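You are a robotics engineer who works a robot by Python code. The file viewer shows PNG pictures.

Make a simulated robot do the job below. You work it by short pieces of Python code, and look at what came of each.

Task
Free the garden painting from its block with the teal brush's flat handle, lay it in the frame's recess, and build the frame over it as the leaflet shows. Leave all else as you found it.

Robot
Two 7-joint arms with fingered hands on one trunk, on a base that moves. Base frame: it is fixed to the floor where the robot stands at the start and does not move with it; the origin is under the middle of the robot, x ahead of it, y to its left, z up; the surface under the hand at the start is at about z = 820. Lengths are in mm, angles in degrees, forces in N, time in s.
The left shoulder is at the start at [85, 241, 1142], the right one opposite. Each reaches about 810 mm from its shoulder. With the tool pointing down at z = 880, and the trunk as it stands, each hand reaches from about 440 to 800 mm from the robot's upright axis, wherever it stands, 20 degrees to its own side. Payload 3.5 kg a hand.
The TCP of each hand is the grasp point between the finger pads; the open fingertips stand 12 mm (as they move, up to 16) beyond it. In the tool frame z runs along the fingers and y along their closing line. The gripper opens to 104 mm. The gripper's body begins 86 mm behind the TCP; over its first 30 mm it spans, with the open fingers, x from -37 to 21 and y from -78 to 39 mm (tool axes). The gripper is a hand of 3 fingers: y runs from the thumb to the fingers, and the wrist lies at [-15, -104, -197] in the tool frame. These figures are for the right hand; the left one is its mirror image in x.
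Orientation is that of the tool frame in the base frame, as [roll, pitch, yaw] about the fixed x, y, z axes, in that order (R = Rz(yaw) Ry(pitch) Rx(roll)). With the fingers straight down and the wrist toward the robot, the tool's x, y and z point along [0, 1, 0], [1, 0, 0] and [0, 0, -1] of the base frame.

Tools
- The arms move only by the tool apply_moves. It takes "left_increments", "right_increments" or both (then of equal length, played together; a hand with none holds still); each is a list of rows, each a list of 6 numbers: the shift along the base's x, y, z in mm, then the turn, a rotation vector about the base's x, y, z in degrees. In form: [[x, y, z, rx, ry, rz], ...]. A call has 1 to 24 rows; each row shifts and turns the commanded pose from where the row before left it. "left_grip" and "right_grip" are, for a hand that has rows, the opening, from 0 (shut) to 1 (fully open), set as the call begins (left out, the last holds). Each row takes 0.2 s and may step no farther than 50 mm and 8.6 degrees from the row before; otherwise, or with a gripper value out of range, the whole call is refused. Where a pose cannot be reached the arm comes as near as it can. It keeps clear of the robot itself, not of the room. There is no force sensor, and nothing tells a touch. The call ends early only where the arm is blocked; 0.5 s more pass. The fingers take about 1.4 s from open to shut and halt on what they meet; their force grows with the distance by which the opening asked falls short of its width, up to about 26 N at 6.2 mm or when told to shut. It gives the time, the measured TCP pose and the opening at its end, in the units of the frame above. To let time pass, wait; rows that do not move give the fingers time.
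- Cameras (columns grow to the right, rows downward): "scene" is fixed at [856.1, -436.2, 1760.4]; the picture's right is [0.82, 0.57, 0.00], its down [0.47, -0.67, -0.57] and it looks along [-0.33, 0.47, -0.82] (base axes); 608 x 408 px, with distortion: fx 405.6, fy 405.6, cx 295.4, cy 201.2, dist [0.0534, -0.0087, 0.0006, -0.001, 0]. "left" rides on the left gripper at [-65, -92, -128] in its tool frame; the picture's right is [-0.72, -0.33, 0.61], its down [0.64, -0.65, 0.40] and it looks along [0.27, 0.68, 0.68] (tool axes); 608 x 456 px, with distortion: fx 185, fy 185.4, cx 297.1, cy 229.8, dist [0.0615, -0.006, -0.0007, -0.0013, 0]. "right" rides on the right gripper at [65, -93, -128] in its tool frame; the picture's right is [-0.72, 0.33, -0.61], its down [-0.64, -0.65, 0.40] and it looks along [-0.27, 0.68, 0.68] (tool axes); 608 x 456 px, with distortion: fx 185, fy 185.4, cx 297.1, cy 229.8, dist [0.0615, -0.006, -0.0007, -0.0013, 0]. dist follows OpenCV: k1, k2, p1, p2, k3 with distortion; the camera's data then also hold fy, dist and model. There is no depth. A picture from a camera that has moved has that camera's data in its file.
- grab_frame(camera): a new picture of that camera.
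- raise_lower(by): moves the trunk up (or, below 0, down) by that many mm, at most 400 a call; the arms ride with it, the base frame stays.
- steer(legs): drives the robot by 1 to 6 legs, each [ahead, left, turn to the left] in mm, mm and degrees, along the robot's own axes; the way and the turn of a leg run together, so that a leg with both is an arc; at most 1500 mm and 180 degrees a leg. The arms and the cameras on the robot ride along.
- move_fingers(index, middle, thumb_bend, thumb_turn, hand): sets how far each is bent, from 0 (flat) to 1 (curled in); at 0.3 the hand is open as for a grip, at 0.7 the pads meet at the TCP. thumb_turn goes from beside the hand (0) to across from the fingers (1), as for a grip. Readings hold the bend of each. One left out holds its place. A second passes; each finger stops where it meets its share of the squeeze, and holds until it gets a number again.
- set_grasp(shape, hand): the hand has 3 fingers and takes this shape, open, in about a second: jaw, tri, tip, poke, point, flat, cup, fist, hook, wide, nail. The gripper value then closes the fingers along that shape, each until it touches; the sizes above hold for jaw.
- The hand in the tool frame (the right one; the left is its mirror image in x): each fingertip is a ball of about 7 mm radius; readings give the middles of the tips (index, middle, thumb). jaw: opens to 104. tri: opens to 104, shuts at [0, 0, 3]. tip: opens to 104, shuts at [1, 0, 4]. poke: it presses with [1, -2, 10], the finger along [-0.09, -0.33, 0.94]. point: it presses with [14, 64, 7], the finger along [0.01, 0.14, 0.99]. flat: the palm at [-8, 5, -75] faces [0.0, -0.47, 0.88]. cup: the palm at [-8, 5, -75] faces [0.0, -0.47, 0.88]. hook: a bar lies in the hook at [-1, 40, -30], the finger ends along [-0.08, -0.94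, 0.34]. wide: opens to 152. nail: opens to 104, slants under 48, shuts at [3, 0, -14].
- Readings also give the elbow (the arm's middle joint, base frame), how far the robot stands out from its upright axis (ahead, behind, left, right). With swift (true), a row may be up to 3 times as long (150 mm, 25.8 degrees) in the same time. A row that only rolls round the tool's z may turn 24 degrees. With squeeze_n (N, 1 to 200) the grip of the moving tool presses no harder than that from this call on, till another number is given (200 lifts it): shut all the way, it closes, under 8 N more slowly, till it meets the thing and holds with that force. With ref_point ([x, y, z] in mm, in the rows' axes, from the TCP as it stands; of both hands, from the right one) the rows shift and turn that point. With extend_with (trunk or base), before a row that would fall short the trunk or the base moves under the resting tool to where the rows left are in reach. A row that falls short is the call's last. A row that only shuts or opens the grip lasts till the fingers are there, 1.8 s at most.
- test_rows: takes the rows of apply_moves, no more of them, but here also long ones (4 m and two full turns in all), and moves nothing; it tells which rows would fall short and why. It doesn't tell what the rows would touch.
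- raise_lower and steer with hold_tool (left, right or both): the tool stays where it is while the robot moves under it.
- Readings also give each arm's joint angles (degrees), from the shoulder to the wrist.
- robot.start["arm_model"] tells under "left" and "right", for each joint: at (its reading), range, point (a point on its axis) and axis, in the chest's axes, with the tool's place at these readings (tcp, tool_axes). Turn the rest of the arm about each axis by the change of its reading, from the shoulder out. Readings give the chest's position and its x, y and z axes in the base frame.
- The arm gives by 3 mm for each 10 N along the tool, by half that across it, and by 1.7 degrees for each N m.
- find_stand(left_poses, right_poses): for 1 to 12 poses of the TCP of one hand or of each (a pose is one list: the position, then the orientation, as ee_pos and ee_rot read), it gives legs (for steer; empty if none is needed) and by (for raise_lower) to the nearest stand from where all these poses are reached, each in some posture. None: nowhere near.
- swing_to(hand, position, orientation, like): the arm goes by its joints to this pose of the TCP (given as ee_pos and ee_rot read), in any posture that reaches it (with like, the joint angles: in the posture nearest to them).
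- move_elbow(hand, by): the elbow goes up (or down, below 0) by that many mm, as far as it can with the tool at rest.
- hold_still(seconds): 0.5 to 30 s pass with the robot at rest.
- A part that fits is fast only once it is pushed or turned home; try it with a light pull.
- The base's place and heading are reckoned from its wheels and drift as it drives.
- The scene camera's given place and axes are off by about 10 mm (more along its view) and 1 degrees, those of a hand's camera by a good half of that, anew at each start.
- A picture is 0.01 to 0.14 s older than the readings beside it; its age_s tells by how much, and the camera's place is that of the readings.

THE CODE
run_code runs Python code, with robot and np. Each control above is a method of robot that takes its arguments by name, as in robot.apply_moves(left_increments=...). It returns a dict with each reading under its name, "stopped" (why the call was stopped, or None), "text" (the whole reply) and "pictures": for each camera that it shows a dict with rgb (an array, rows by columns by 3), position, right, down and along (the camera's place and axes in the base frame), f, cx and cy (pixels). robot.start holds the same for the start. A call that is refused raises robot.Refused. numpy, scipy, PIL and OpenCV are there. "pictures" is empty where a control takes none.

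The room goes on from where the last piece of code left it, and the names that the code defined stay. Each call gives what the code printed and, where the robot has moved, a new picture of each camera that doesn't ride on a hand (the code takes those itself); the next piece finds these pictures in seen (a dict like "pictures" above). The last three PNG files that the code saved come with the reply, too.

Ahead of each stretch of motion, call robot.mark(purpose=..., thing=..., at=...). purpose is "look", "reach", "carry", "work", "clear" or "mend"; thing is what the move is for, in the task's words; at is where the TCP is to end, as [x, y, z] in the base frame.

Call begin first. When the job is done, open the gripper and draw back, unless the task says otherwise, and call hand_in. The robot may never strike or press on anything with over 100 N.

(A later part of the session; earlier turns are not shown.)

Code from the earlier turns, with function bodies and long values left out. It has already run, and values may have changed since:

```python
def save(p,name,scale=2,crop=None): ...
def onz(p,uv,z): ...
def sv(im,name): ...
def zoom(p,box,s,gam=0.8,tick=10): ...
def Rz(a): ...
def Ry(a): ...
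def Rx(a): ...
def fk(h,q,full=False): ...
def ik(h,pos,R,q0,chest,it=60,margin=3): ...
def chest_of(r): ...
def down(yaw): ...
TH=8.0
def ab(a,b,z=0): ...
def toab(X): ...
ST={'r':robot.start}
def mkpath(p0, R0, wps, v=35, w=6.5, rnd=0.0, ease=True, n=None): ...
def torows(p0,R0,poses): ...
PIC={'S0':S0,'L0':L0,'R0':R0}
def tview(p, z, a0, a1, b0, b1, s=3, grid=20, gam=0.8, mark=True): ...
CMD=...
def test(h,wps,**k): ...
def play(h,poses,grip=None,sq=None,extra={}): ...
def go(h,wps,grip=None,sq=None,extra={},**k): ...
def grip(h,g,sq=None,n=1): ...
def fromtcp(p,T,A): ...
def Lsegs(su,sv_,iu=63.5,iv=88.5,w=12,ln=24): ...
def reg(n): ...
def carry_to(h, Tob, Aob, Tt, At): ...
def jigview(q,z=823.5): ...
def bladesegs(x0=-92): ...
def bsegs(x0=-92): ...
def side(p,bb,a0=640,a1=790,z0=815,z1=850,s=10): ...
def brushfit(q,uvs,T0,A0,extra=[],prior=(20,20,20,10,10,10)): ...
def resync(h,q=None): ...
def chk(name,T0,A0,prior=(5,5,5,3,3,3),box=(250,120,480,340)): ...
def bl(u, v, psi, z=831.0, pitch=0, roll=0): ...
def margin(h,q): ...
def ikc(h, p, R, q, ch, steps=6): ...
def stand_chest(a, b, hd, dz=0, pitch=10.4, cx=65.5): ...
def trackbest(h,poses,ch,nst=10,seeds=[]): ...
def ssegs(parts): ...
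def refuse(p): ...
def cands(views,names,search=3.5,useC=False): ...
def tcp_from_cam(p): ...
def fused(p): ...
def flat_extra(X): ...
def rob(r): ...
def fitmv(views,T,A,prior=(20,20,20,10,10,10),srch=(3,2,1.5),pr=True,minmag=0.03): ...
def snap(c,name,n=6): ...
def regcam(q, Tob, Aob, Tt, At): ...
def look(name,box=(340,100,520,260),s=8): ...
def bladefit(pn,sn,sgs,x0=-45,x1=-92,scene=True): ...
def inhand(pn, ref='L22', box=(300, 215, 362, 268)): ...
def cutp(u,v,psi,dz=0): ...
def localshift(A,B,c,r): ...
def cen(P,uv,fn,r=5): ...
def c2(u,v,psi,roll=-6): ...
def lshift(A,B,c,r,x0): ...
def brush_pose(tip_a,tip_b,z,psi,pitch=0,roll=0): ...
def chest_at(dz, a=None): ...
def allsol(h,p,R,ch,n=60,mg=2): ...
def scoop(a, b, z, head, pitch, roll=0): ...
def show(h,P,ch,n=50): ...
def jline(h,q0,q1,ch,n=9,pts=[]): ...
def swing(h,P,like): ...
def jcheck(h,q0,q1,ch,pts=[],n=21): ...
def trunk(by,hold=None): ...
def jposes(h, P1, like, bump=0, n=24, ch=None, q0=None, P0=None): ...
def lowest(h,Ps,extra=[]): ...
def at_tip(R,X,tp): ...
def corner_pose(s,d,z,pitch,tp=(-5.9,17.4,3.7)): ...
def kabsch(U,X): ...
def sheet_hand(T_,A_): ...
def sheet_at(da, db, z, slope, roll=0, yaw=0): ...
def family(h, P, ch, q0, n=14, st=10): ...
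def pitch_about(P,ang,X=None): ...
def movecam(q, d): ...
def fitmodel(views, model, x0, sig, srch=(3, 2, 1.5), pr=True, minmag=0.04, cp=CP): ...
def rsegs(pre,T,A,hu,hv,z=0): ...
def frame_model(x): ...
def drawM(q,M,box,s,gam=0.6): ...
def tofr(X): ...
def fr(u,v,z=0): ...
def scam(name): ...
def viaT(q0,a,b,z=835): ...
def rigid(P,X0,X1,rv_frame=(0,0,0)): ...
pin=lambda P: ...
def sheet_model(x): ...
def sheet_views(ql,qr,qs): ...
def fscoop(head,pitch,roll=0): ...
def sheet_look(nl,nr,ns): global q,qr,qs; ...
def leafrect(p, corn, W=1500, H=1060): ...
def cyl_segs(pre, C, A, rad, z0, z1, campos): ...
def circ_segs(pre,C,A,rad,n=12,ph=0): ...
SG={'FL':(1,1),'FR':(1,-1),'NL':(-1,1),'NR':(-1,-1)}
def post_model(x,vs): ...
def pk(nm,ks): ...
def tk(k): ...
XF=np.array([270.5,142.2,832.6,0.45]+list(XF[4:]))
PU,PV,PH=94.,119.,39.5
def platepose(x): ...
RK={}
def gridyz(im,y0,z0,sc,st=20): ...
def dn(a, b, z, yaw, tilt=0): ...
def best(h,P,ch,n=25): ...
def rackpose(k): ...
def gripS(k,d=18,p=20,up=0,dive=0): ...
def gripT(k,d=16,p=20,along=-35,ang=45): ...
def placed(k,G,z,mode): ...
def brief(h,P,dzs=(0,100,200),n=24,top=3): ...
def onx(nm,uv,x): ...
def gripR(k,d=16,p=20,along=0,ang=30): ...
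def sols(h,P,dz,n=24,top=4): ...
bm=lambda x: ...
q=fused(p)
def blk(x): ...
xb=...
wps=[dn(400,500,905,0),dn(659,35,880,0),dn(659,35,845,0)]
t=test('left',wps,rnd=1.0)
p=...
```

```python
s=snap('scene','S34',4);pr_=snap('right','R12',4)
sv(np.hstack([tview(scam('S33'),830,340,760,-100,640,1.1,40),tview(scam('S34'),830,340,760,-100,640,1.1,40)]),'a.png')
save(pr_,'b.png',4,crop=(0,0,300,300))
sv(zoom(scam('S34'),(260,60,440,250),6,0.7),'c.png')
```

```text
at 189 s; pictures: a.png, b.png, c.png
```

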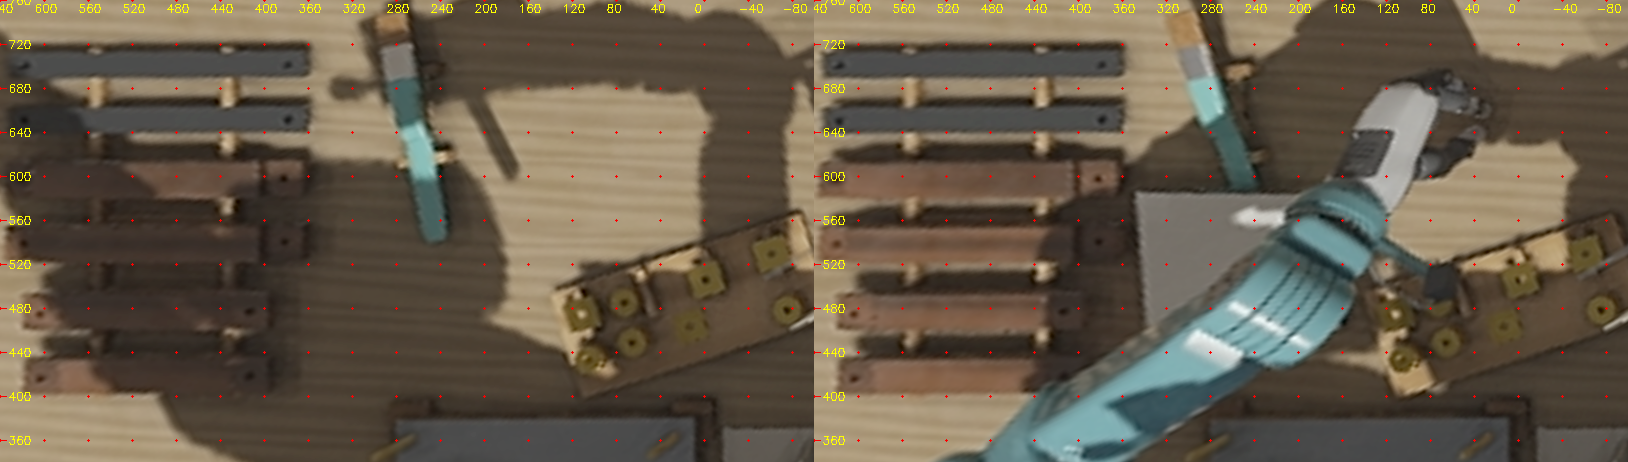

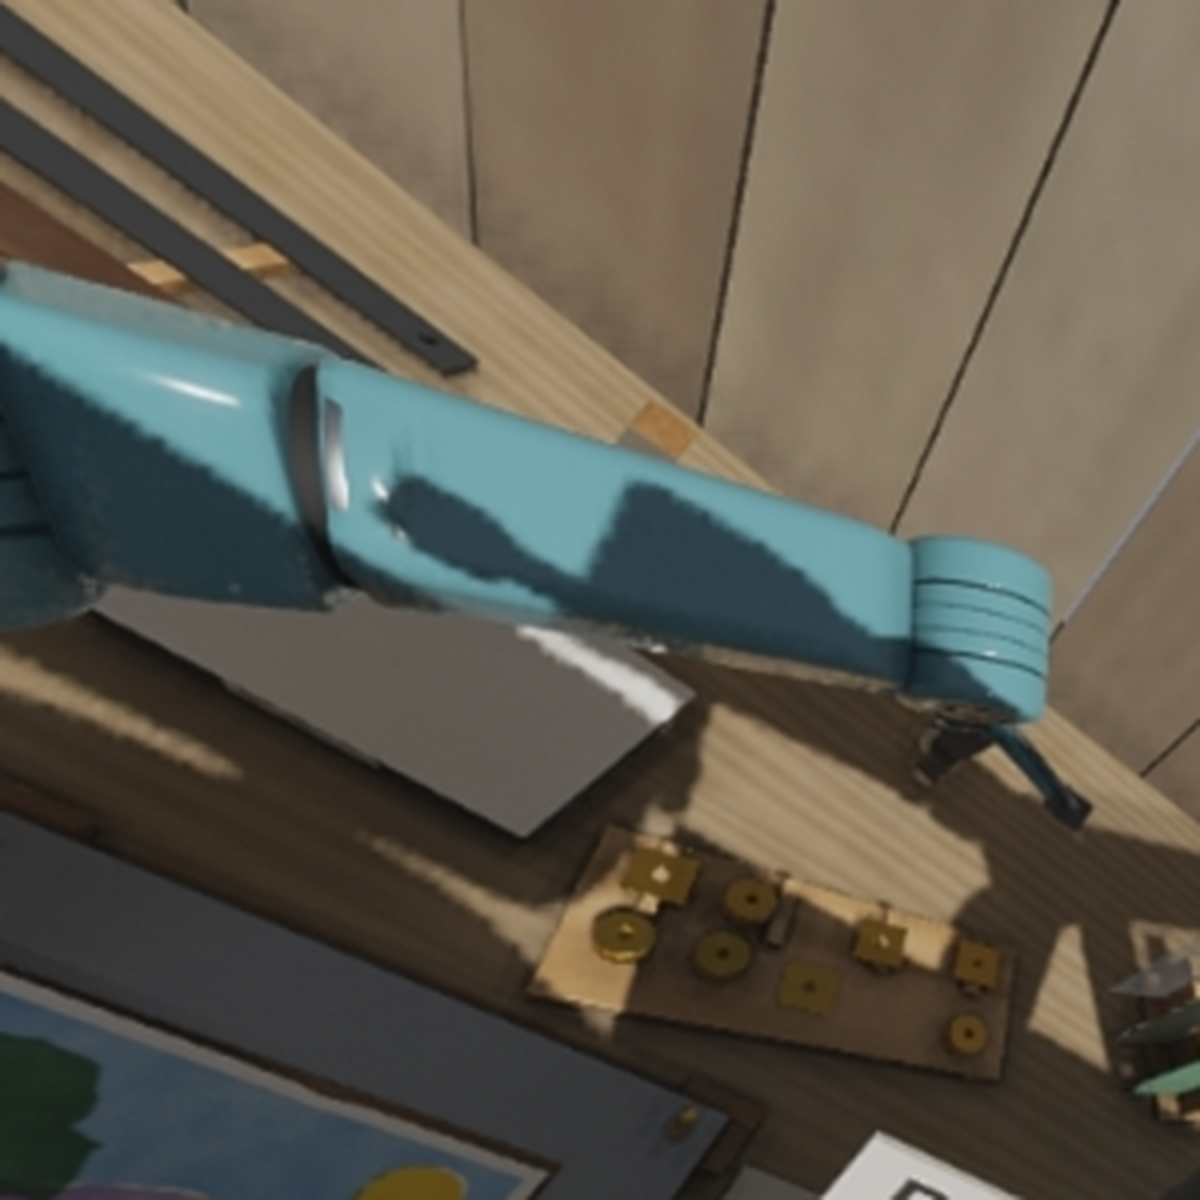

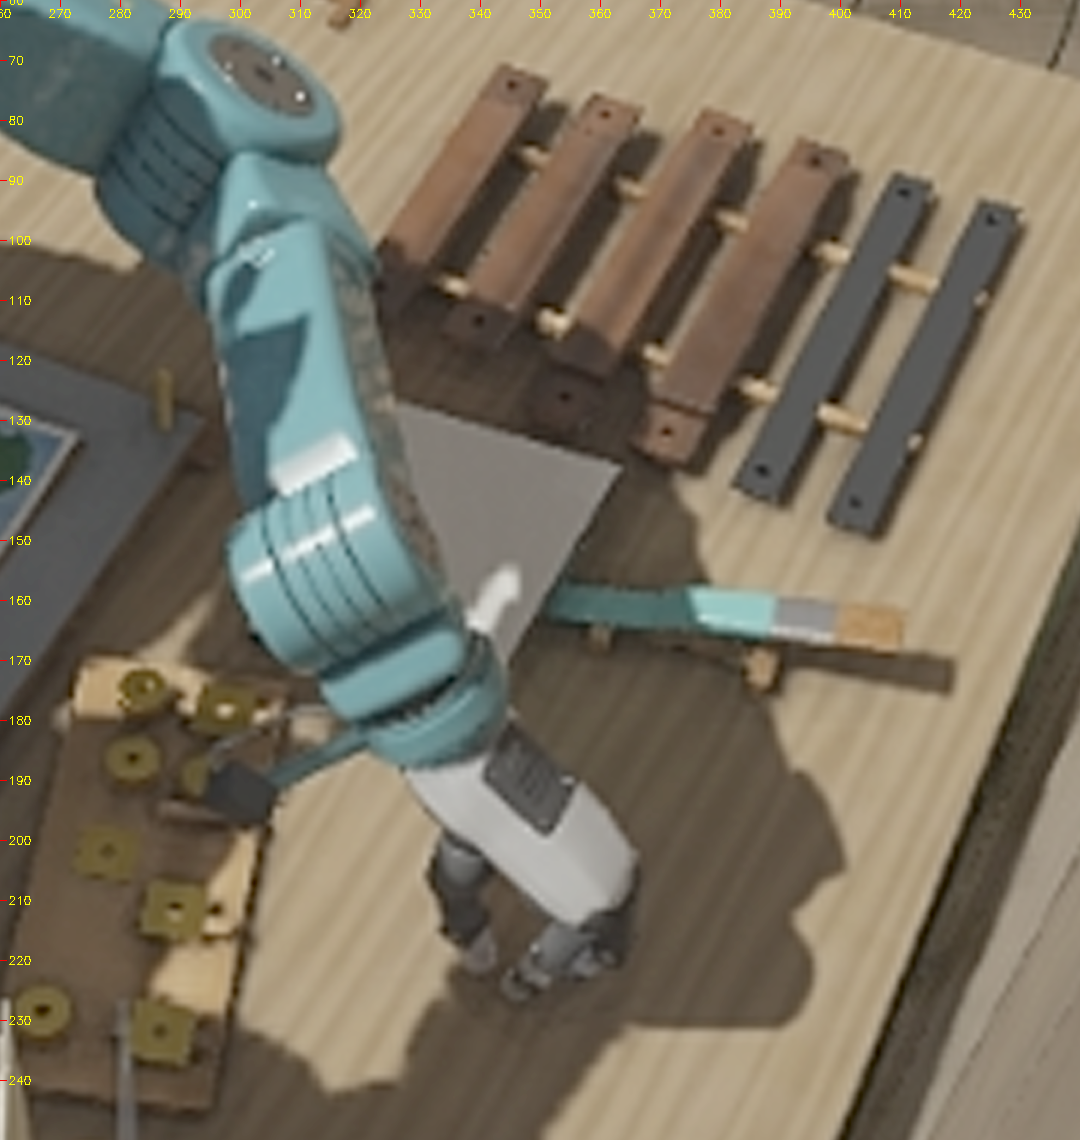

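```python
s=scam('S34');qr=fused(PIC['R12']);ql=fused(PIC['L69'])
# register the right camera on the frame first
fm=lambda x:frame_model(np.r_[XF[:4],110,135,XF[6:]])
_,cs=fitmodel([(qr,[('oR',0.02,0.98),('oF',0.02,0.85),('rR',0.02,0.98),('rF',0.02,0.7)],4,0.3)],fm,[0],[1],pr=True);qr=cs[0]
print('near right corner',np.round(toab(onz(qr,(526/4-.4,836/4-.4),832)[0])),'far right',np.round(toab(onz(qr,(694/4-.4,694/4-.4),842)[0])),'far left',np.round(toab(onz(s,(363.7,137.7),842)[0])))
def blk(x): return rsegs('b',ab(x[0],x[1],x[2]),Rz(TH+x[3])@Ry(x[4])@Rx(x[5]),62.5,87.5)
xb,cs=fitmodel([(qr,[('bN',0.03,0.3),('bN',0.7,0.9),('bR',0.05,0.95),('bF',0.01,0.06)],3,0.3),(s,[('bL',0.3,0.95),('bF',0.4,0.97)],4,0.2)],blk,[516,250,838,0,-5,0],[6,6,6,4,5,5],srch=(6,4,2,1.5),cp={'right':(0.3,0.05),'scene':(0.5,0.03)})
sv(np.hstack([drawM(cs[0],blk(xb),(10,120,190,230),5),drawM(cs[1],blk(xb),(290,110,400,220),5)]),'a.png');save(PIC['L69'],'b.png',5,crop=(100,300,300,456))
```

```text
x [0.0]
sd [1.0]
    right [0.3, -0.37, -0.51, -0.18, -0.11, 0.0] [-0.0, -0.01, 0.06, 0.03]
near right corner [463. 160. 832.] far right [585. 160. 842.] far left [589. 337. 842.]
x [524.47, 247.42, 837.88, -0.64, -5.36, 0.03]
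sd [0.68, 0.78, 1.39, 0.23, 0.75, 0.54]
    right [-0.02, 0.0, -0.0, -0.0, 0.0, 0.0] [-0.01, -0.04, -0.01, 0.07]
    scene [-0.01, 0.01, 0.01, 0.0, 0.0, 0.0] [-0.01, -0.0]
at 189 s; pictures: a.png, b.png
```

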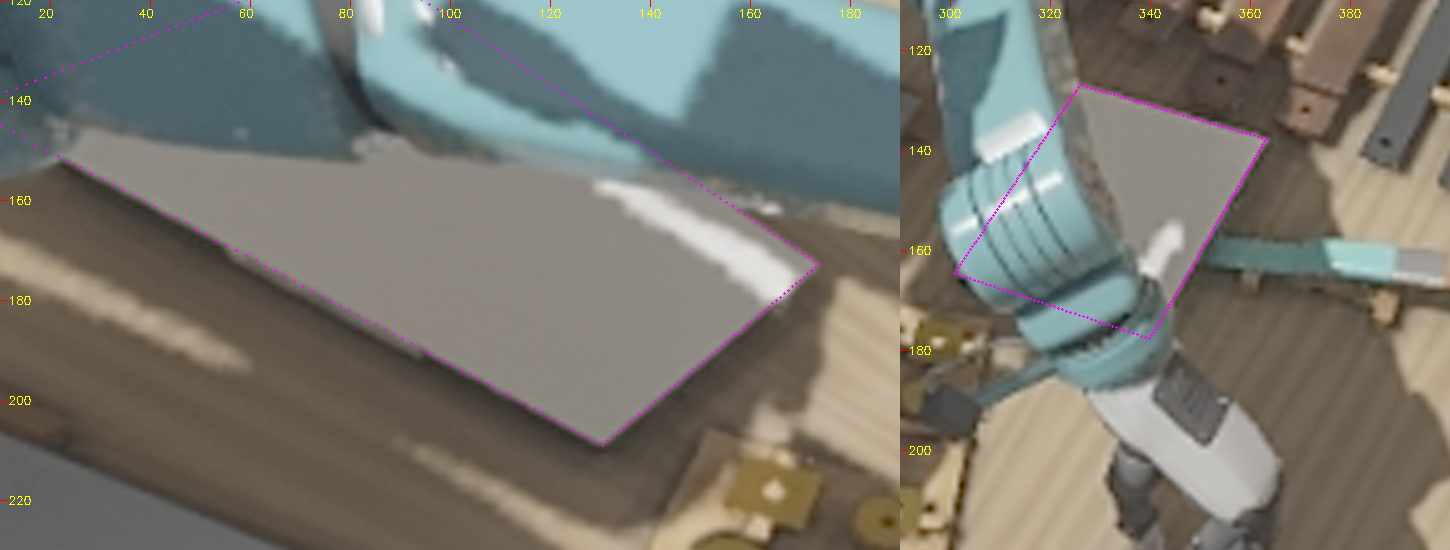

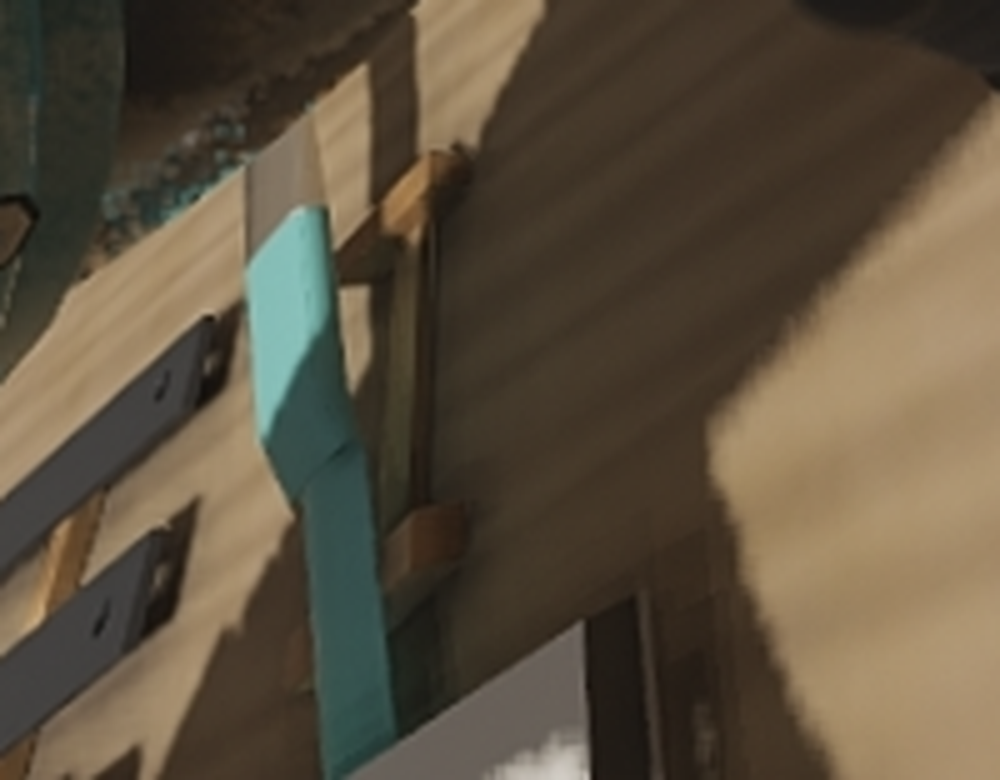

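```python
XB=xb.copy()
robot.mark(purpose='mend',thing='block',at=[float(x) for x in ab(524.5,256,832)])
Rb_=Rz(TH-0.6)@Ry(-6.8)@down(0)
wps=[dn(650,50,890,0),(ab(521,255,885),Rb_)]
t=test('left',wps,rnd=1.0)
if 'every row' in t['text']:
    go('left',wps,rnd=1.0,grip=0.95,sq=200)
    p=snap('left','L70',4);save(p,'a.png',2.5);print(ST['r']['left_fingertips'])
```

```text
10 every row is in reach
t 191.7 stopped None base [-1.9, -2.5, 0.1] chest [64.5, 0.4, 1145.2]
  left [479.3, 323.5, 885.9] [173.2, 0.1, 97.7] w 144.5 q [51.8, 75.7, -53.5, 132.3, -145.5, 69.4, -111.4] elb [159.9, 526.6, 1083.6]
  ab [519.7 253.6 885.9] err [-1.3 -1.4  0.9] [-0.1  0.   0.3]
[[-5.2, 79.0, -10.5], [10.7, 79.3, -9.5], [-0.6, -79.9, -10.5]]
at 192 s; pictures: scene, a.png
```

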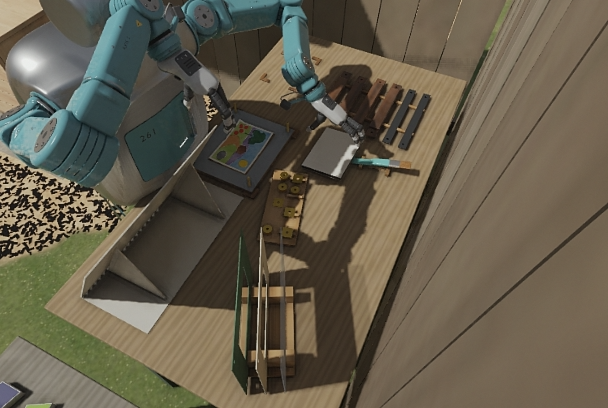

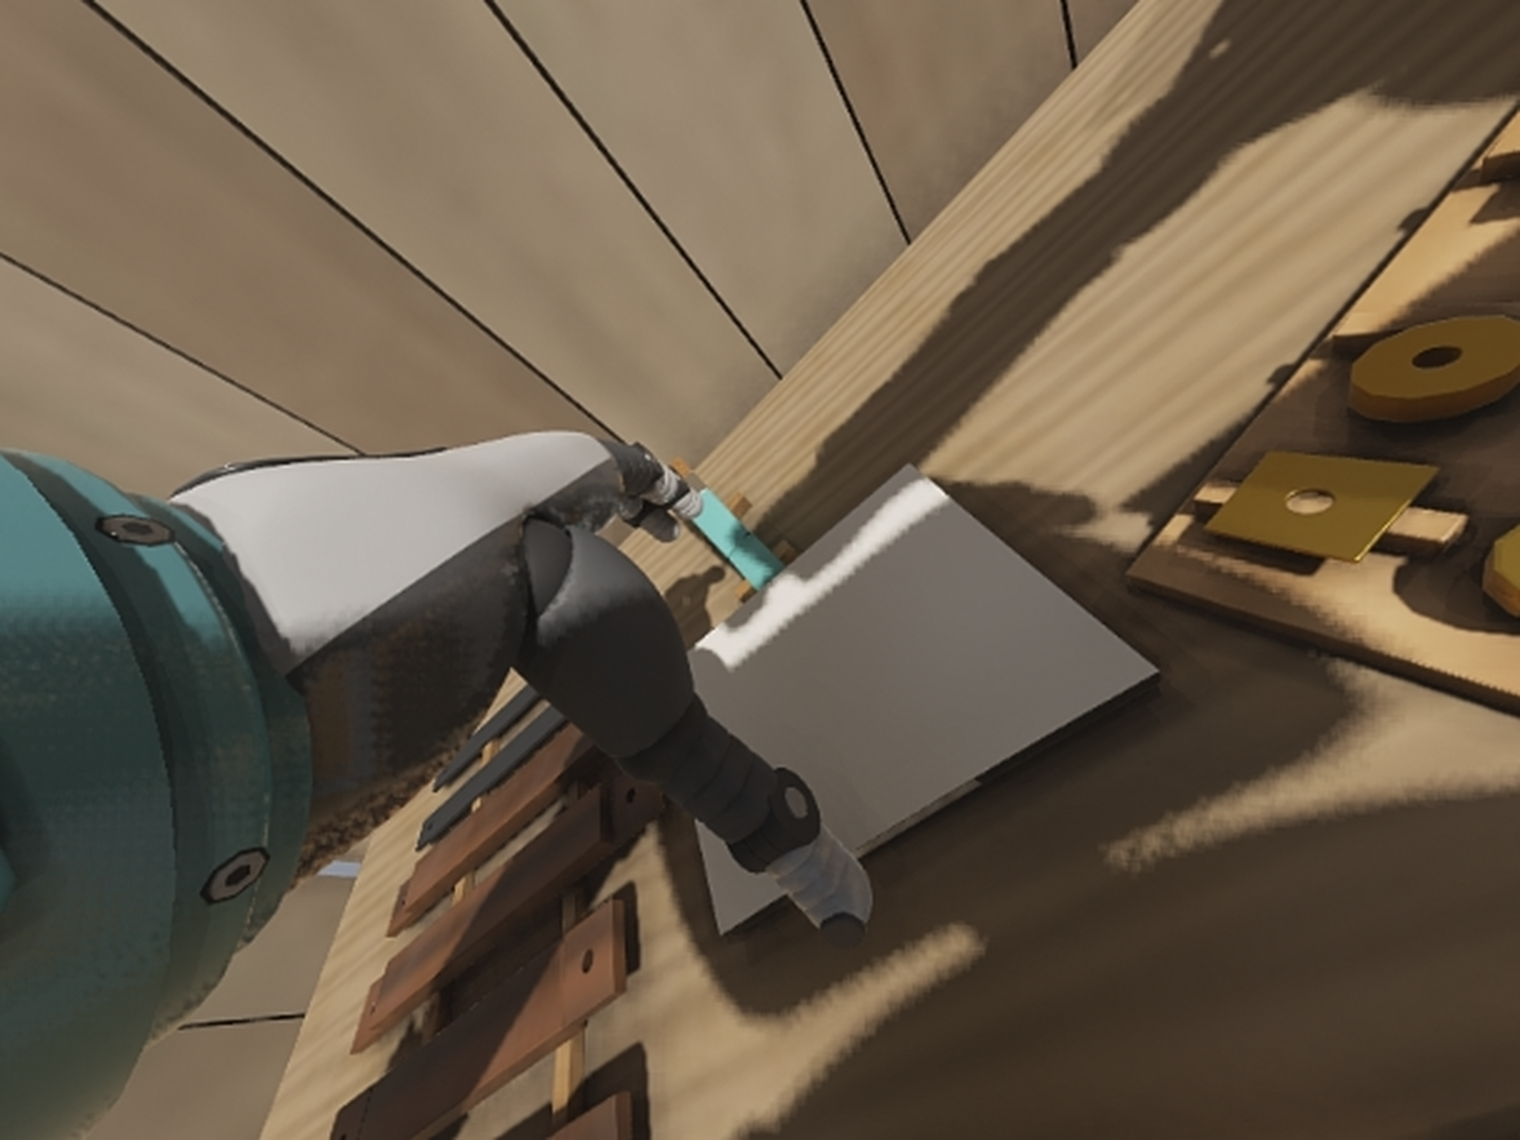

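```python
snap('scene','S35',4);s=scam('S35');ql=fused(PIC['L70'])
xb,cs=fitmodel([(ql,[('bN',0.03,0.3),('bN',0.88,0.97),('bR',0.05,0.95),('bF',0.03,0.4),('bL',0.03,0.3)],3,0.3),(s,[('bR',0.05,0.95),('bF',0.03,0.4),('bN',0.05,0.9)],4,0.2)],blk,XB,[3,3,3,2,3,3],srch=(3,2,1.5))
XB=xb
sv(np.hstack([drawM(cs[0],blk(xb),(255,170,345,260),8),tview(s,836,540,740,180,340,3.6,20)]),'a.png')
for uv in [(315.5,226.5),(304,236.5)]: print(np.round(toab(onz(cs[0],uv,838)[0]),1))
```

```text
x [525.75, 247.74, 837.57, -0.8, -5.72, 0.1]
sd [0.76, 0.79, 0.75, 0.13, 0.31, 0.38]
    left [-0.17, 0.05, -0.02, -0.0, -0.01, -0.01] [-0.01, -0.01, 0.0, 0.02, -0.0]
    scene [0.88, -0.62, 0.33, -0.01, -0.01, -0.0] [-0.01, 0.09, -0.05]
[592.4 237.4 838. ]
[592.4 258.7 838. ]
at 192 s; pictures: a.png
```

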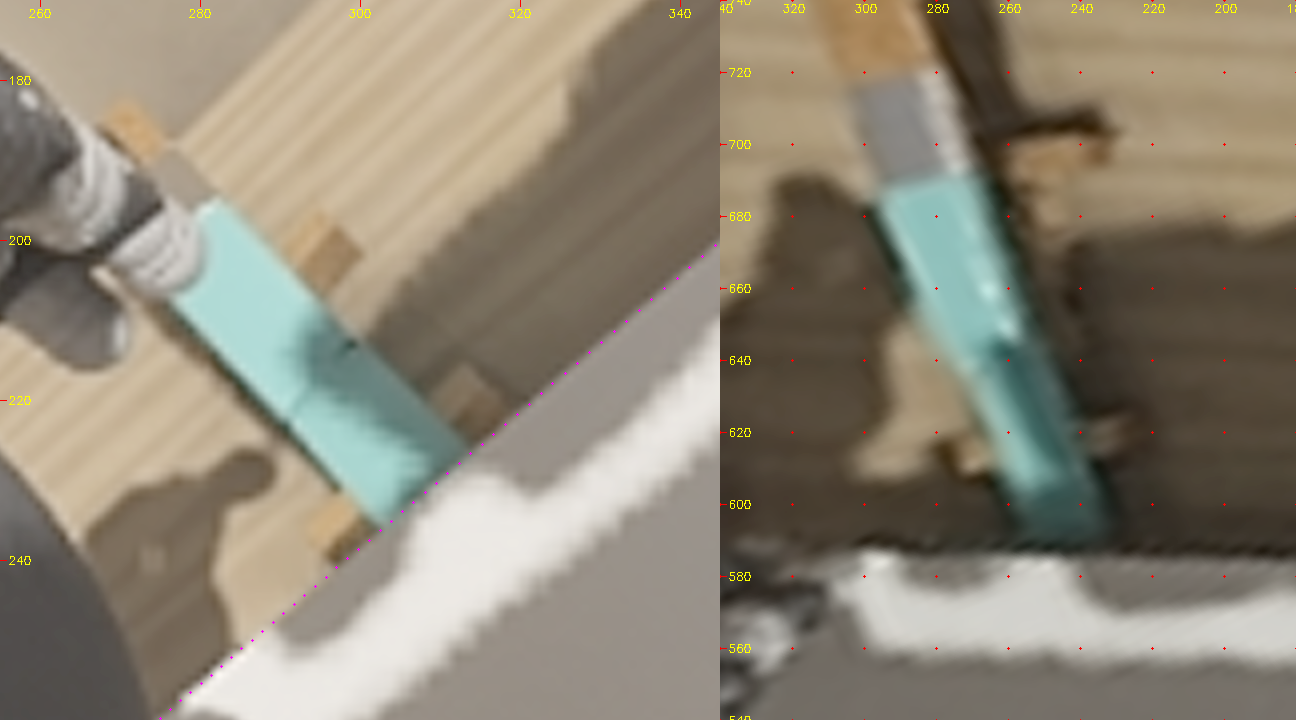

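```python
Rb_=Rz(TH-0.8)@Ry(-6.7)@down(0)
go('left',[(ab(527.5,256.5,830.3),Rb_)],v=18)
grip('left',0.0,20)
p=snap('left','L71',3)
go('left',[(ab(527.5,256.5,850),Rz(TH-0.5)@Ry(-4)@down(0)),(ab(530,250,868),Rz(TH)@Ry(-1)@down(0))],v=6,rnd=0.5)
print(ST['r']['left_fingertips'])
p=snap('left','L72',3);q=fused(p);save(p,'a.png',2)
def blkh(x):
    T,A=q['TA'];return rsegs('b',T+ab(x[0],x[1],x[2]),Rz(TH+x[3])@Ry(x[4])@Rx(x[5]),62.5,87.5)
xb,cs=fitmodel([(q,[('bN',0.05,0.35),('bN',0.8,0.95),('bF',0.05,0.4),('bR',0.05,0.95),('bL',0.05,0.4)],4,0.4)],blkh,[-1.5,-8,6,0,0,0],[3,3,3,2,4,4],srch=(6,4,2),cp={'left':(0.01,0.01)})
sv(drawM(q,blkh(xb),(220,140,490,410),4),'b.png')
```

```text
t 193.0 stopped None base [-1.9, -2.5, 0.1] chest [64.4, 0.4, 1145.3]
  left [485.2, 326.1, 830.1] [173.1, 0.0, 97.1] w 144.5 q [46.0, 72.8, -57.0, 126.5, -154.4, 62.9, -109.3] elb [162.8, 521.6, 1060.8]
  ab [525.9 255.4 830.1] err [-1.6 -1.1 -0.2] [-0.  -0.2 -0.1]
t 194.6 stopped None base [-1.9, -2.5, 0.1] chest [64.0, 0.3, 1145.3]
  left [485.6, 326.5, 831.3] [173.2, 0.0, 97.1] w 122.1 q [46.1, 72.8, -56.9, 126.6, -154.2, 62.9, -109.4] elb [161.1, 520.4, 1060.9]
  ab [526.3 255.7 831.3] err [-1.2 -0.8  1. ] [-0.  -0.1 -0.1]
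  tips [[-6.1, 66.1, -2.3], [11.7, 66.1, -0.2], [-0.4, -69.5, -3.5]] bend [0.27, 0.26, 0.0, 1.0]
t 196.8 stopped None base [-1.9, -2.5, 0.1] chest [64.5, 0.5, 1145.2]
  left [490.8, 321.3, 867.0] [178.8, -0.1, 98.2] w 121.3 q [54.0, 70.5, -54.0, 125.5, -140.0, 72.1, -116.7] elb [182.8, 517.1, 1064.5]
  ab [530.7 249.9 867. ] err [ 0.7 -0.1 -1. ] [ 0.1 -0.2  0.2]
[[-5.8, 65.4, -0.8], [11.4, 66.2, -0.4], [0.1, -69.9, -4.3]]
x [-1.36, -7.61, 4.53, 0.27, 0.37, 4.13]
sd [0.32, 0.5, 0.37, 0.23, 0.58, 0.81]
    left [-0.0, -0.0, 0.0, -0.0, -0.0, -0.0] [0.01, -0.02, -0.02, 0.02, -0.03]
at 197 s; pictures: scene, a.png, b.png
```

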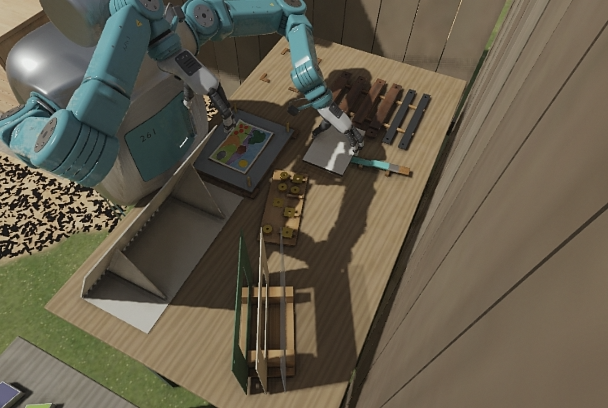

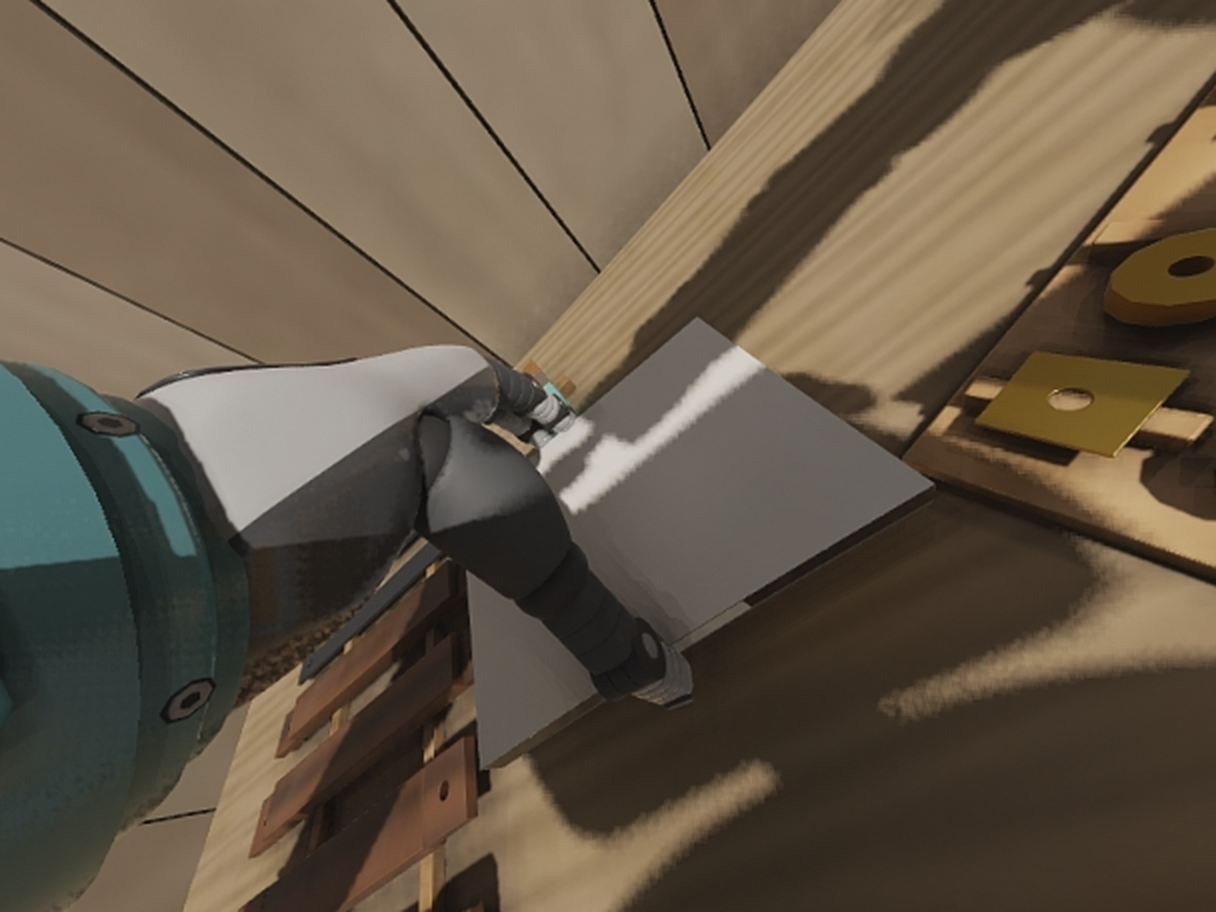

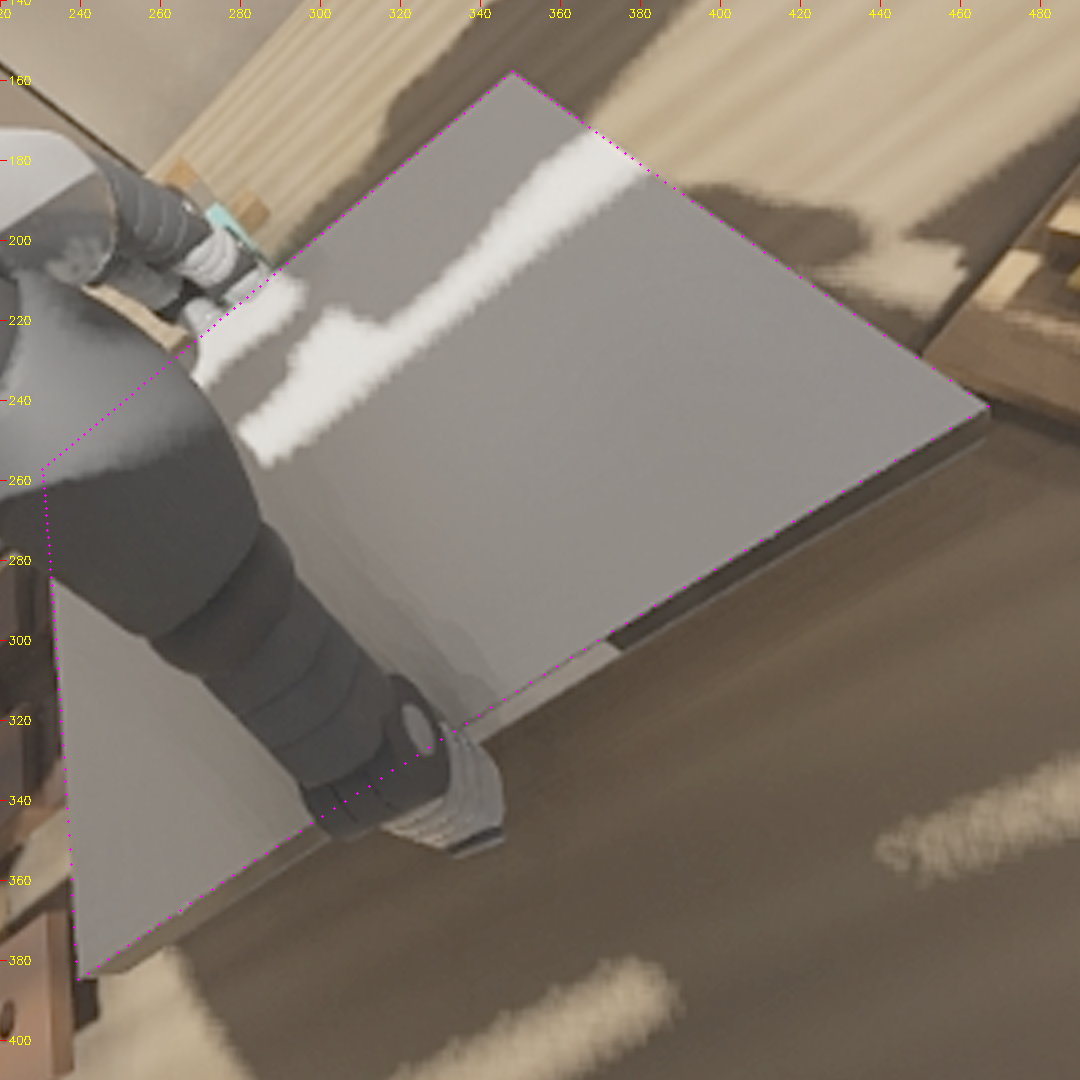

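```python
robot.mark(purpose='carry',thing='block',at=[float(x) for x in ab(659.5,42,828)])
Rl_=Rz(TH)@Ry(-1)@down(0);Re=Rz(TH)@Rx(-3)@Ry(-1)@down(0)
wps=[(ab(610,150,868),Re),(ab(659.5,43,858),Re),(ab(659.5,43,828.5),Rz(TH)@Rx(-1.5)@Ry(-1)@down(0))]
po=mkpath(*CMD['left'],wps[:2],v=24,rnd=1.0);po+=mkpath(*po[-1],wps[2:],v=9)
t=robot.test_rows(left_increments=torows(*CMD['left'],po));print(len(po),t['text'][:100])
if 'every row' in t['text']:
    play('left',po);print(ST['r']['left_fingertips'])
    p=snap('left','L73',3);save(p,'a.png',2)
```

```text
17 every row is in reach
left fingertips at the last pose, as now bent (base frame): [[713.0, 136.0, 83
t 200.5 stopped None base [-1.9, -2.5, 0.1] chest [64.5, 0.5, 1145.2]
  left [646.7, 132.0, 827.1] [179.0, 1.5, 98.2] w 119.3 q [69.9, 22.9, -65.0, 80.8, -151.7, 75.2, -118.8] elb [341.2, 333.5, 1007.1]
  ab [658.8  40.7 827.1] err [-0.7 -2.3 -1.4] [-0.   0.   0.2]
[[-5.5, 65.5, -1.6], [11.4, 66.2, -0.4], [-0.5, -69.1, -3.5]]
at 201 s; pictures: scene, a.png
```

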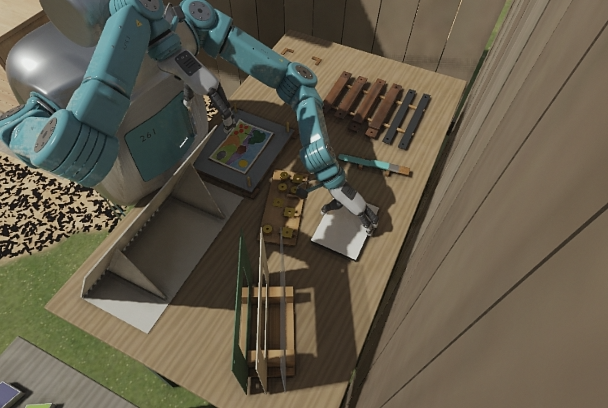

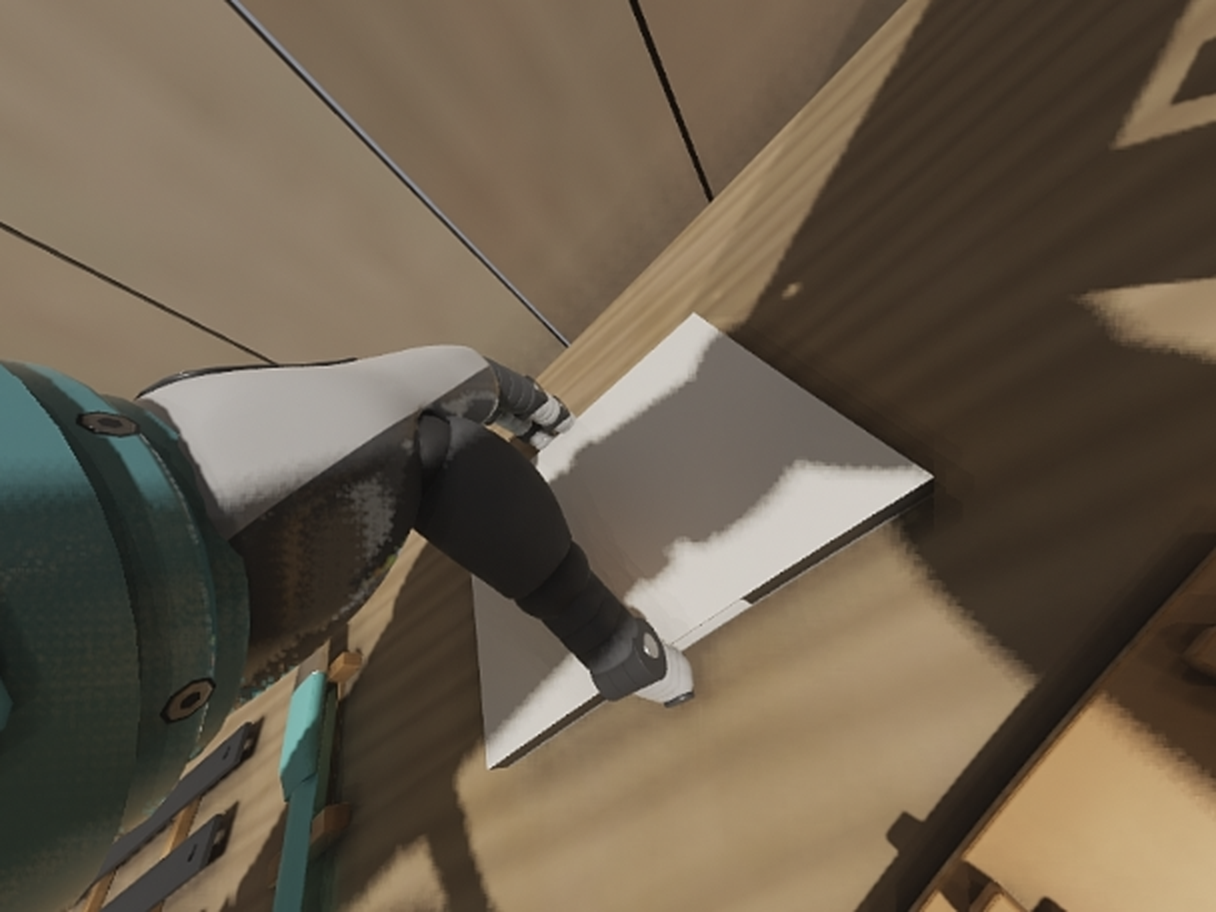

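```python
def handsph(h,op=20):
    s=-1 if h=='left' else 1;o=op/2
    S=[(6,7+o,3,7.5),(-11,7+o,4,7.5),(0,-8-o,3,7.5),(6,16+o*.85,-8,9),(-11,16+o*.85,-8,9),(0,-15-o*.9,-12,9),(6,24+o*.5,-34,10.5),(-11,24+o*.5,-34,10.5),(0,-28-o*.6,-38,13),(0,-28-o*.3,-65,22),
       (8,25,-62,13),(-14,25,-62,13),(5,20,-95,20),(-18,20,-95,20),(-8,-20,-105,30),(-8,-55,-125,32),(-12,-80,-160,42),(-15,-104,-197,50),(65,-93,-136,27),(35,-95,-160,18)]
    S=np.array(S,float);S[:,0]*=s;return S
def tb(a0,a1,b0,b1,z0,z1,yaw=0): return (ab((a0+a1)/2,(b0+b1)/2,(z0+z1)/2),Rz(TH+yaw),np.array([a1-a0,b1-b0,z1-z0])/2)
OBST={'table':tb(110,812,-485,775,780,819.8),'frame':tb(160,381,7,277,819,833),'tray':(ab(487,17,830),Rz(TH+18),np.array([48,118,10.8])),
 'rails':tb(405,716,362,635,819,843),'brush':(ab(650,262,833),Rz(TH+10),np.array([110,25,14])),'block':tb(595,721,-53,122,819,832),'fence':tb(835,900,-900,1100,0,1900),
 'leaflet':(ab(248,-220,951.5),Rz(TH)@Ry(np.degrees(np.arctan2(144,263))),np.array([4,210,151])),'gusset1':tb(250,375,-75,-55,819,960),'gusset1b':tb(290,335,-75,-55,960,1020),'gusset2':tb(250,375,-385,-365,819,1020)}
for k in SG: c=toab(fr(SG[k][0]*PU,SG[k][1]*PV));OBST['post'+k]=tb(c[0]-3,c[0]+3,c[1]-3,c[1]+3,830,872.2)
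for k in RK: C,A=rackpose(k);OBST[k]=(C,A,np.array([135,1.5,110]))
C,A=rackpose('cream');OBST['rack']=(np.r_[C[:2],845],Rz(TH-62),np.array([115,62,26]))
def sdbox(P,B):
    d=np.abs((P-B[0])@B[1])-B[2];return np.linalg.norm(np.maximum(d,0),axis=1)+np.minimum(d.max(1),0)
def armsph(h,q,ch,P=None,op=20):
    T,A,pp,ax=fk(h,q,True);W=pp@ch[1].T+ch[0]
    if P is None: P=(ch[0]+ch[1]@T,ch[1]@A)
    S=handsph(h,op);C=[S[:,:3]@P[1].T+P[0]];r=[S[:,3]];nm=['h%d'%i for i in range(len(S))]
    for t in np.linspace(0,1,6): C.append([W[3]*(1-t)+W[5]*t]);r.append([58-14*t]);nm.append('fore')
    for t in (0.4,0.7): C.append([W[1]*(1-t)+W[3]*t]);r.append([58]);nm.append('upper')
    return np.vstack(C),np.concatenate(r),nm
def platepts(hu,hv,n=9):
    return np.array([(u,v,0) for u in np.linspace(-hu,hu,n) for v in np.linspace(-hv,hv,n) if abs(u)==hu or abs(v)==hv]+[(0,0,0)],float)
def check(h,poses,q=None,ch=None,op=20,held=None,skip=(),lim=25,other=True,every=4):
    # held: points in the tool frame
    q=np.array(ST['r'][h+'_joint angles']) if q is None else np.array(q,float);ch=chest_of(ST['r']) if ch is None else ch;worst={}
    oh='right' if h=='left' else 'left';O=armsph(oh,np.array(ST['r'][oh+'_joint angles']),ch,None,ST['r'][oh+'_grip_width'])
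    for i,P in enumerate(poses):
        q,e=ikc(h,*P,q,ch,2);C,r,nm=armsph(h,q,ch,P,op)
        if held is not None: C=np.vstack([C,held@P[1].T+P[0]]);r=np.r_[r,np.full(len(held),1.5)];nm=nm+['held']*len(held)
        if every and (i%every==0 or i==len(poses)-1 or e>0.01): print('  ',i,np.round(toab(P[0])).astype(int),np.round(q).astype(int),round(e,3))
        for k,B in OBST.items():
            if k in skip: continue
            d=sdbox(C,B)-r;j=int(d.argmin())
            if d[j]<worst.get(k,(lim,))[0]: worst[k]=(round(float(d[j]),1),i,nm[j])
        if other:
            d=np.linalg.norm(C[:,None]-O[0][None],axis=2)-r[:,None]-O[1][None];j=np.unravel_index(d.argmin(),d.shape)
            if d[j]<worst.get('other arm',(lim+30,))[0]: worst['other arm']=(round(float(d[j]),1),i,nm[j[0]],O[2][j[1]])
    print('  clearances',worst);return q
PP=np.array([0,12,0.5])
def gS(k,d=16,p=18,back=0,side=0,pp=PP):
    T,R=gripS(k,d-back,p);C,A=rackpose(k);return T+A[:,1]*side-R@pp,R
Pup=(CMD['left'][0]+np.array([0,0,45]),CMD['left'][1]);q0,_=ik('left',*Pup,np.array(ST['r']['left_joint angles']),chest_of(ST['r']))
Ppre=gS('green',back=55)
po,q1,e=jposes('left',Ppre,[75,5,-70,60,-40,78,-10],bump=20,n=24,q0=q0,P0=Pup);print(q1,e)
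print(np.round(np.max([[np.linalg.norm(r[:3]),np.linalg.norm(r[3:])] for r in torows(*Pup,po)],0),1))
qe=check('left',po,q=q0)
check('left',mkpath(*Ppre,[gS('green')]),q=qe,op=0,skip=('green',))
```

```text
[ 66.61359006  15.56571824 -65.90380402  65.23491622 -35.02494411
  65.54157386  -2.78369876] 2.3023115302195176e-05
[20.4  8.7]
   0 [647  29 866] [  75   24  -66   83 -142   79 -114] 0.0
   4 [596 -26 855] [  83   25  -78   81 -115   70  -91] 0.0
   8 [551 -74 864] [ 88  25 -89  78 -87  61 -73] 0.0
   12 [ 520 -112  884] [ 84  23 -86  76 -69  61 -58] 0.0
   16 [ 503 -140  906] [ 81  21 -84  72 -50  61 -41] 0.0
   20 [ 497 -159  926] [ 77  19 -82  69 -32  61 -25] 0.0
   23 [ 500 -168  939] [ 74  18 -80  65 -20  62 -10] 0.0
  clearances {'block': (0.6, 4, 'h1'), 'table': (12.0, 5, 'h1'), 'tray': (-4.6, 7, 'h1'), 'cream': (21.3, 23, 'h2')}
   0 [ 504 -176  939] [ 75  16 -82  62 -17  62 -12] 0.0
   3 [ 525 -216  939] [ 78   4 -84  43 -14  69 -14] 0.0
  clearances {'tray': (15.1, 0, 'h18'), 'block': (18.8, 2, 'h18'), 'cream': (-1.2, 3, 'h8'), 'pane': (17.5, 3, 'h8')}
at 201 s; pictures: none, as the robot has not moved
```

```python
robot.mark(purpose='clear',thing='block',at=[float(x) for x in ab(655,38,890)])
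grip('left',0.95,200)
go('left',[(CMD['left'][0]+ab(0,0,25),CMD['left'][1]),(ab(650,40,895),CMD['left'][1])],v=25)
Ppre=gS('green',15,16,back=60)
robot.mark(purpose='reach',thing='green mat',at=[float(x) for x in gS('green',15,16)[0]])
r=robot.set_grasp(shape='jaw',hand='left');ST['r']=r
po,q1,e=jposes('left',Ppre,[75,5,-70,60,-40,78,-10],bump=50,n=26);print(q1,e)
print(np.round(np.max([[np.linalg.norm(r[:3]),np.linalg.norm(r[3:])] for r in torows(*CMD['left'],po)],0),1))
qe=check('left',po,op=40)
t=robot.test_rows(left_increments=torows(*CMD['left'],po[1::2]));print(t['text'][:300])
```

```text
t 202.1 stopped None base [-1.9, -2.5, 0.1] chest [64.4, 0.4, 1145.2]
  left [646.4, 132.2, 827.0] [179.0, 1.5, 98.2] w 145.4 q [69.9, 22.9, -65.0, 80.9, -151.7, 75.2, -118.8] elb [341.2, 333.5, 1007.1]
  ab [658.5  41.  827. ] err [-1.  -2.  -1.5] [-0.   0.   0.2]
  tips [[-5.6, 79.3, -11.9], [10.8, 79.3, -9.6], [0.2, -79.6, -11.3]] bend [0.17, 0.19, 0.0, 1.0]
t 203.6 stopped None base [-1.9, -2.5, 0.1] chest [64.6, 0.4, 1144.9]
  left [638.4, 129.3, 895.0] [179.0, 1.5, 98.2] w 144.3 q [74.8, 24.0, -61.9, 87.4, -147.6, 84.6, -119.7] elb [349.0, 339.3, 1030.7]
  ab [650.2  39.2 895. ] err [ 0.2 -0.8  0. ] [-0.   0.   0.2]
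[ 65.20765249  18.18425433 -65.66313072  70.20998111 -35.51101196
  61.75728098  -1.72384144] 2.9923553266776487e-05
[18.   8.3]
   0 [638  27 891] [  77   25  -64   87 -141   83 -114] 0.0
   4 [591 -24 890] [  85   26  -77   85 -114   75  -92] 0.0
   8 [548 -68 904] [ 94  27 -91  84 -87  62 -74] 0.0
   12 [ 516 -104  922] [ 91  26 -88  82 -70  61 -59] 0.0
   16 [ 498 -131  937] [ 85  25 -84  80 -55  60 -44] 0.0
   20 [ 492 -149  943] [ 79  23 -81  77 -41  58 -28] 0.0
   24 [ 495 -160  941] [ 74  21 -80  72 -24  58 -14] 0.0
   25 [ 497 -162  939] [ 73  20 -80  70 -20  58 -10] 0.0
  clearances {'tray': (12.1, 25, 'h18'), 'cream': (23.6, 25, 'h2')}
every row is in reach
left fingertips at the last pose, as now bent (base frame): [[464.0, -116.0, 932.0], [458.0, -116.0, 948.0], [572.0, -74.0, 938.0]]
at 205 s; pictures: scene
```

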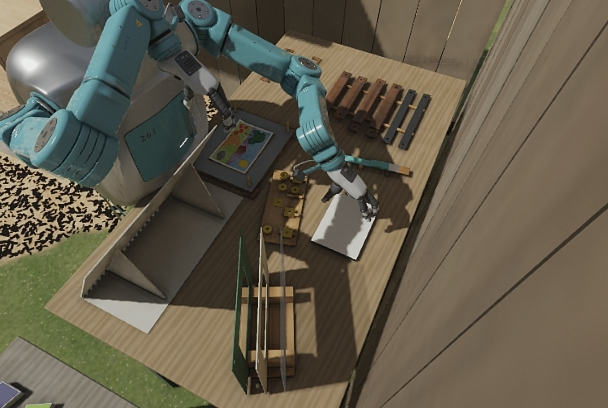

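```python
play('left',po,grip=0.5,sq=200)
r=robot.move_fingers(hand='left',index=0.48,middle=0.48,thumb_bend=0.78);ST['r']=r;print(r['left_fingertips'],r['left_bend'])
p=snap('left','L74',4);save(p,'a.png',2.5);snap('scene','S36',4);sv(zoom(scam('S36'),(215,140,420,405),4,0.7),'b.png')
```

```text
t 210.7 stopped None base [-1.9, -2.5, 0.1] chest [64.9, -1.5, 1145.7]
  left [515.5, -94.1, 939.3] [-115.6, -88.8, -134.3] w 50.9 q [51.4, 6.7, -35.8, 69.7, -66.1, 76.5, 11.0] elb [301.7, 259.9, 928.9]
  ab [ 497.4 -164.9  939.3] err [ 0.8 -3.1 -0.2] [0.13 0.18 0.04]
[[-5.9, 36.5, 3.9], [11.1, 35.9, 4.0], [-5.7, 5.7, -1.7]] [0.48, 0.48, 0.79, 1.0]
at 212 s; pictures: scene, a.png, b.png
```

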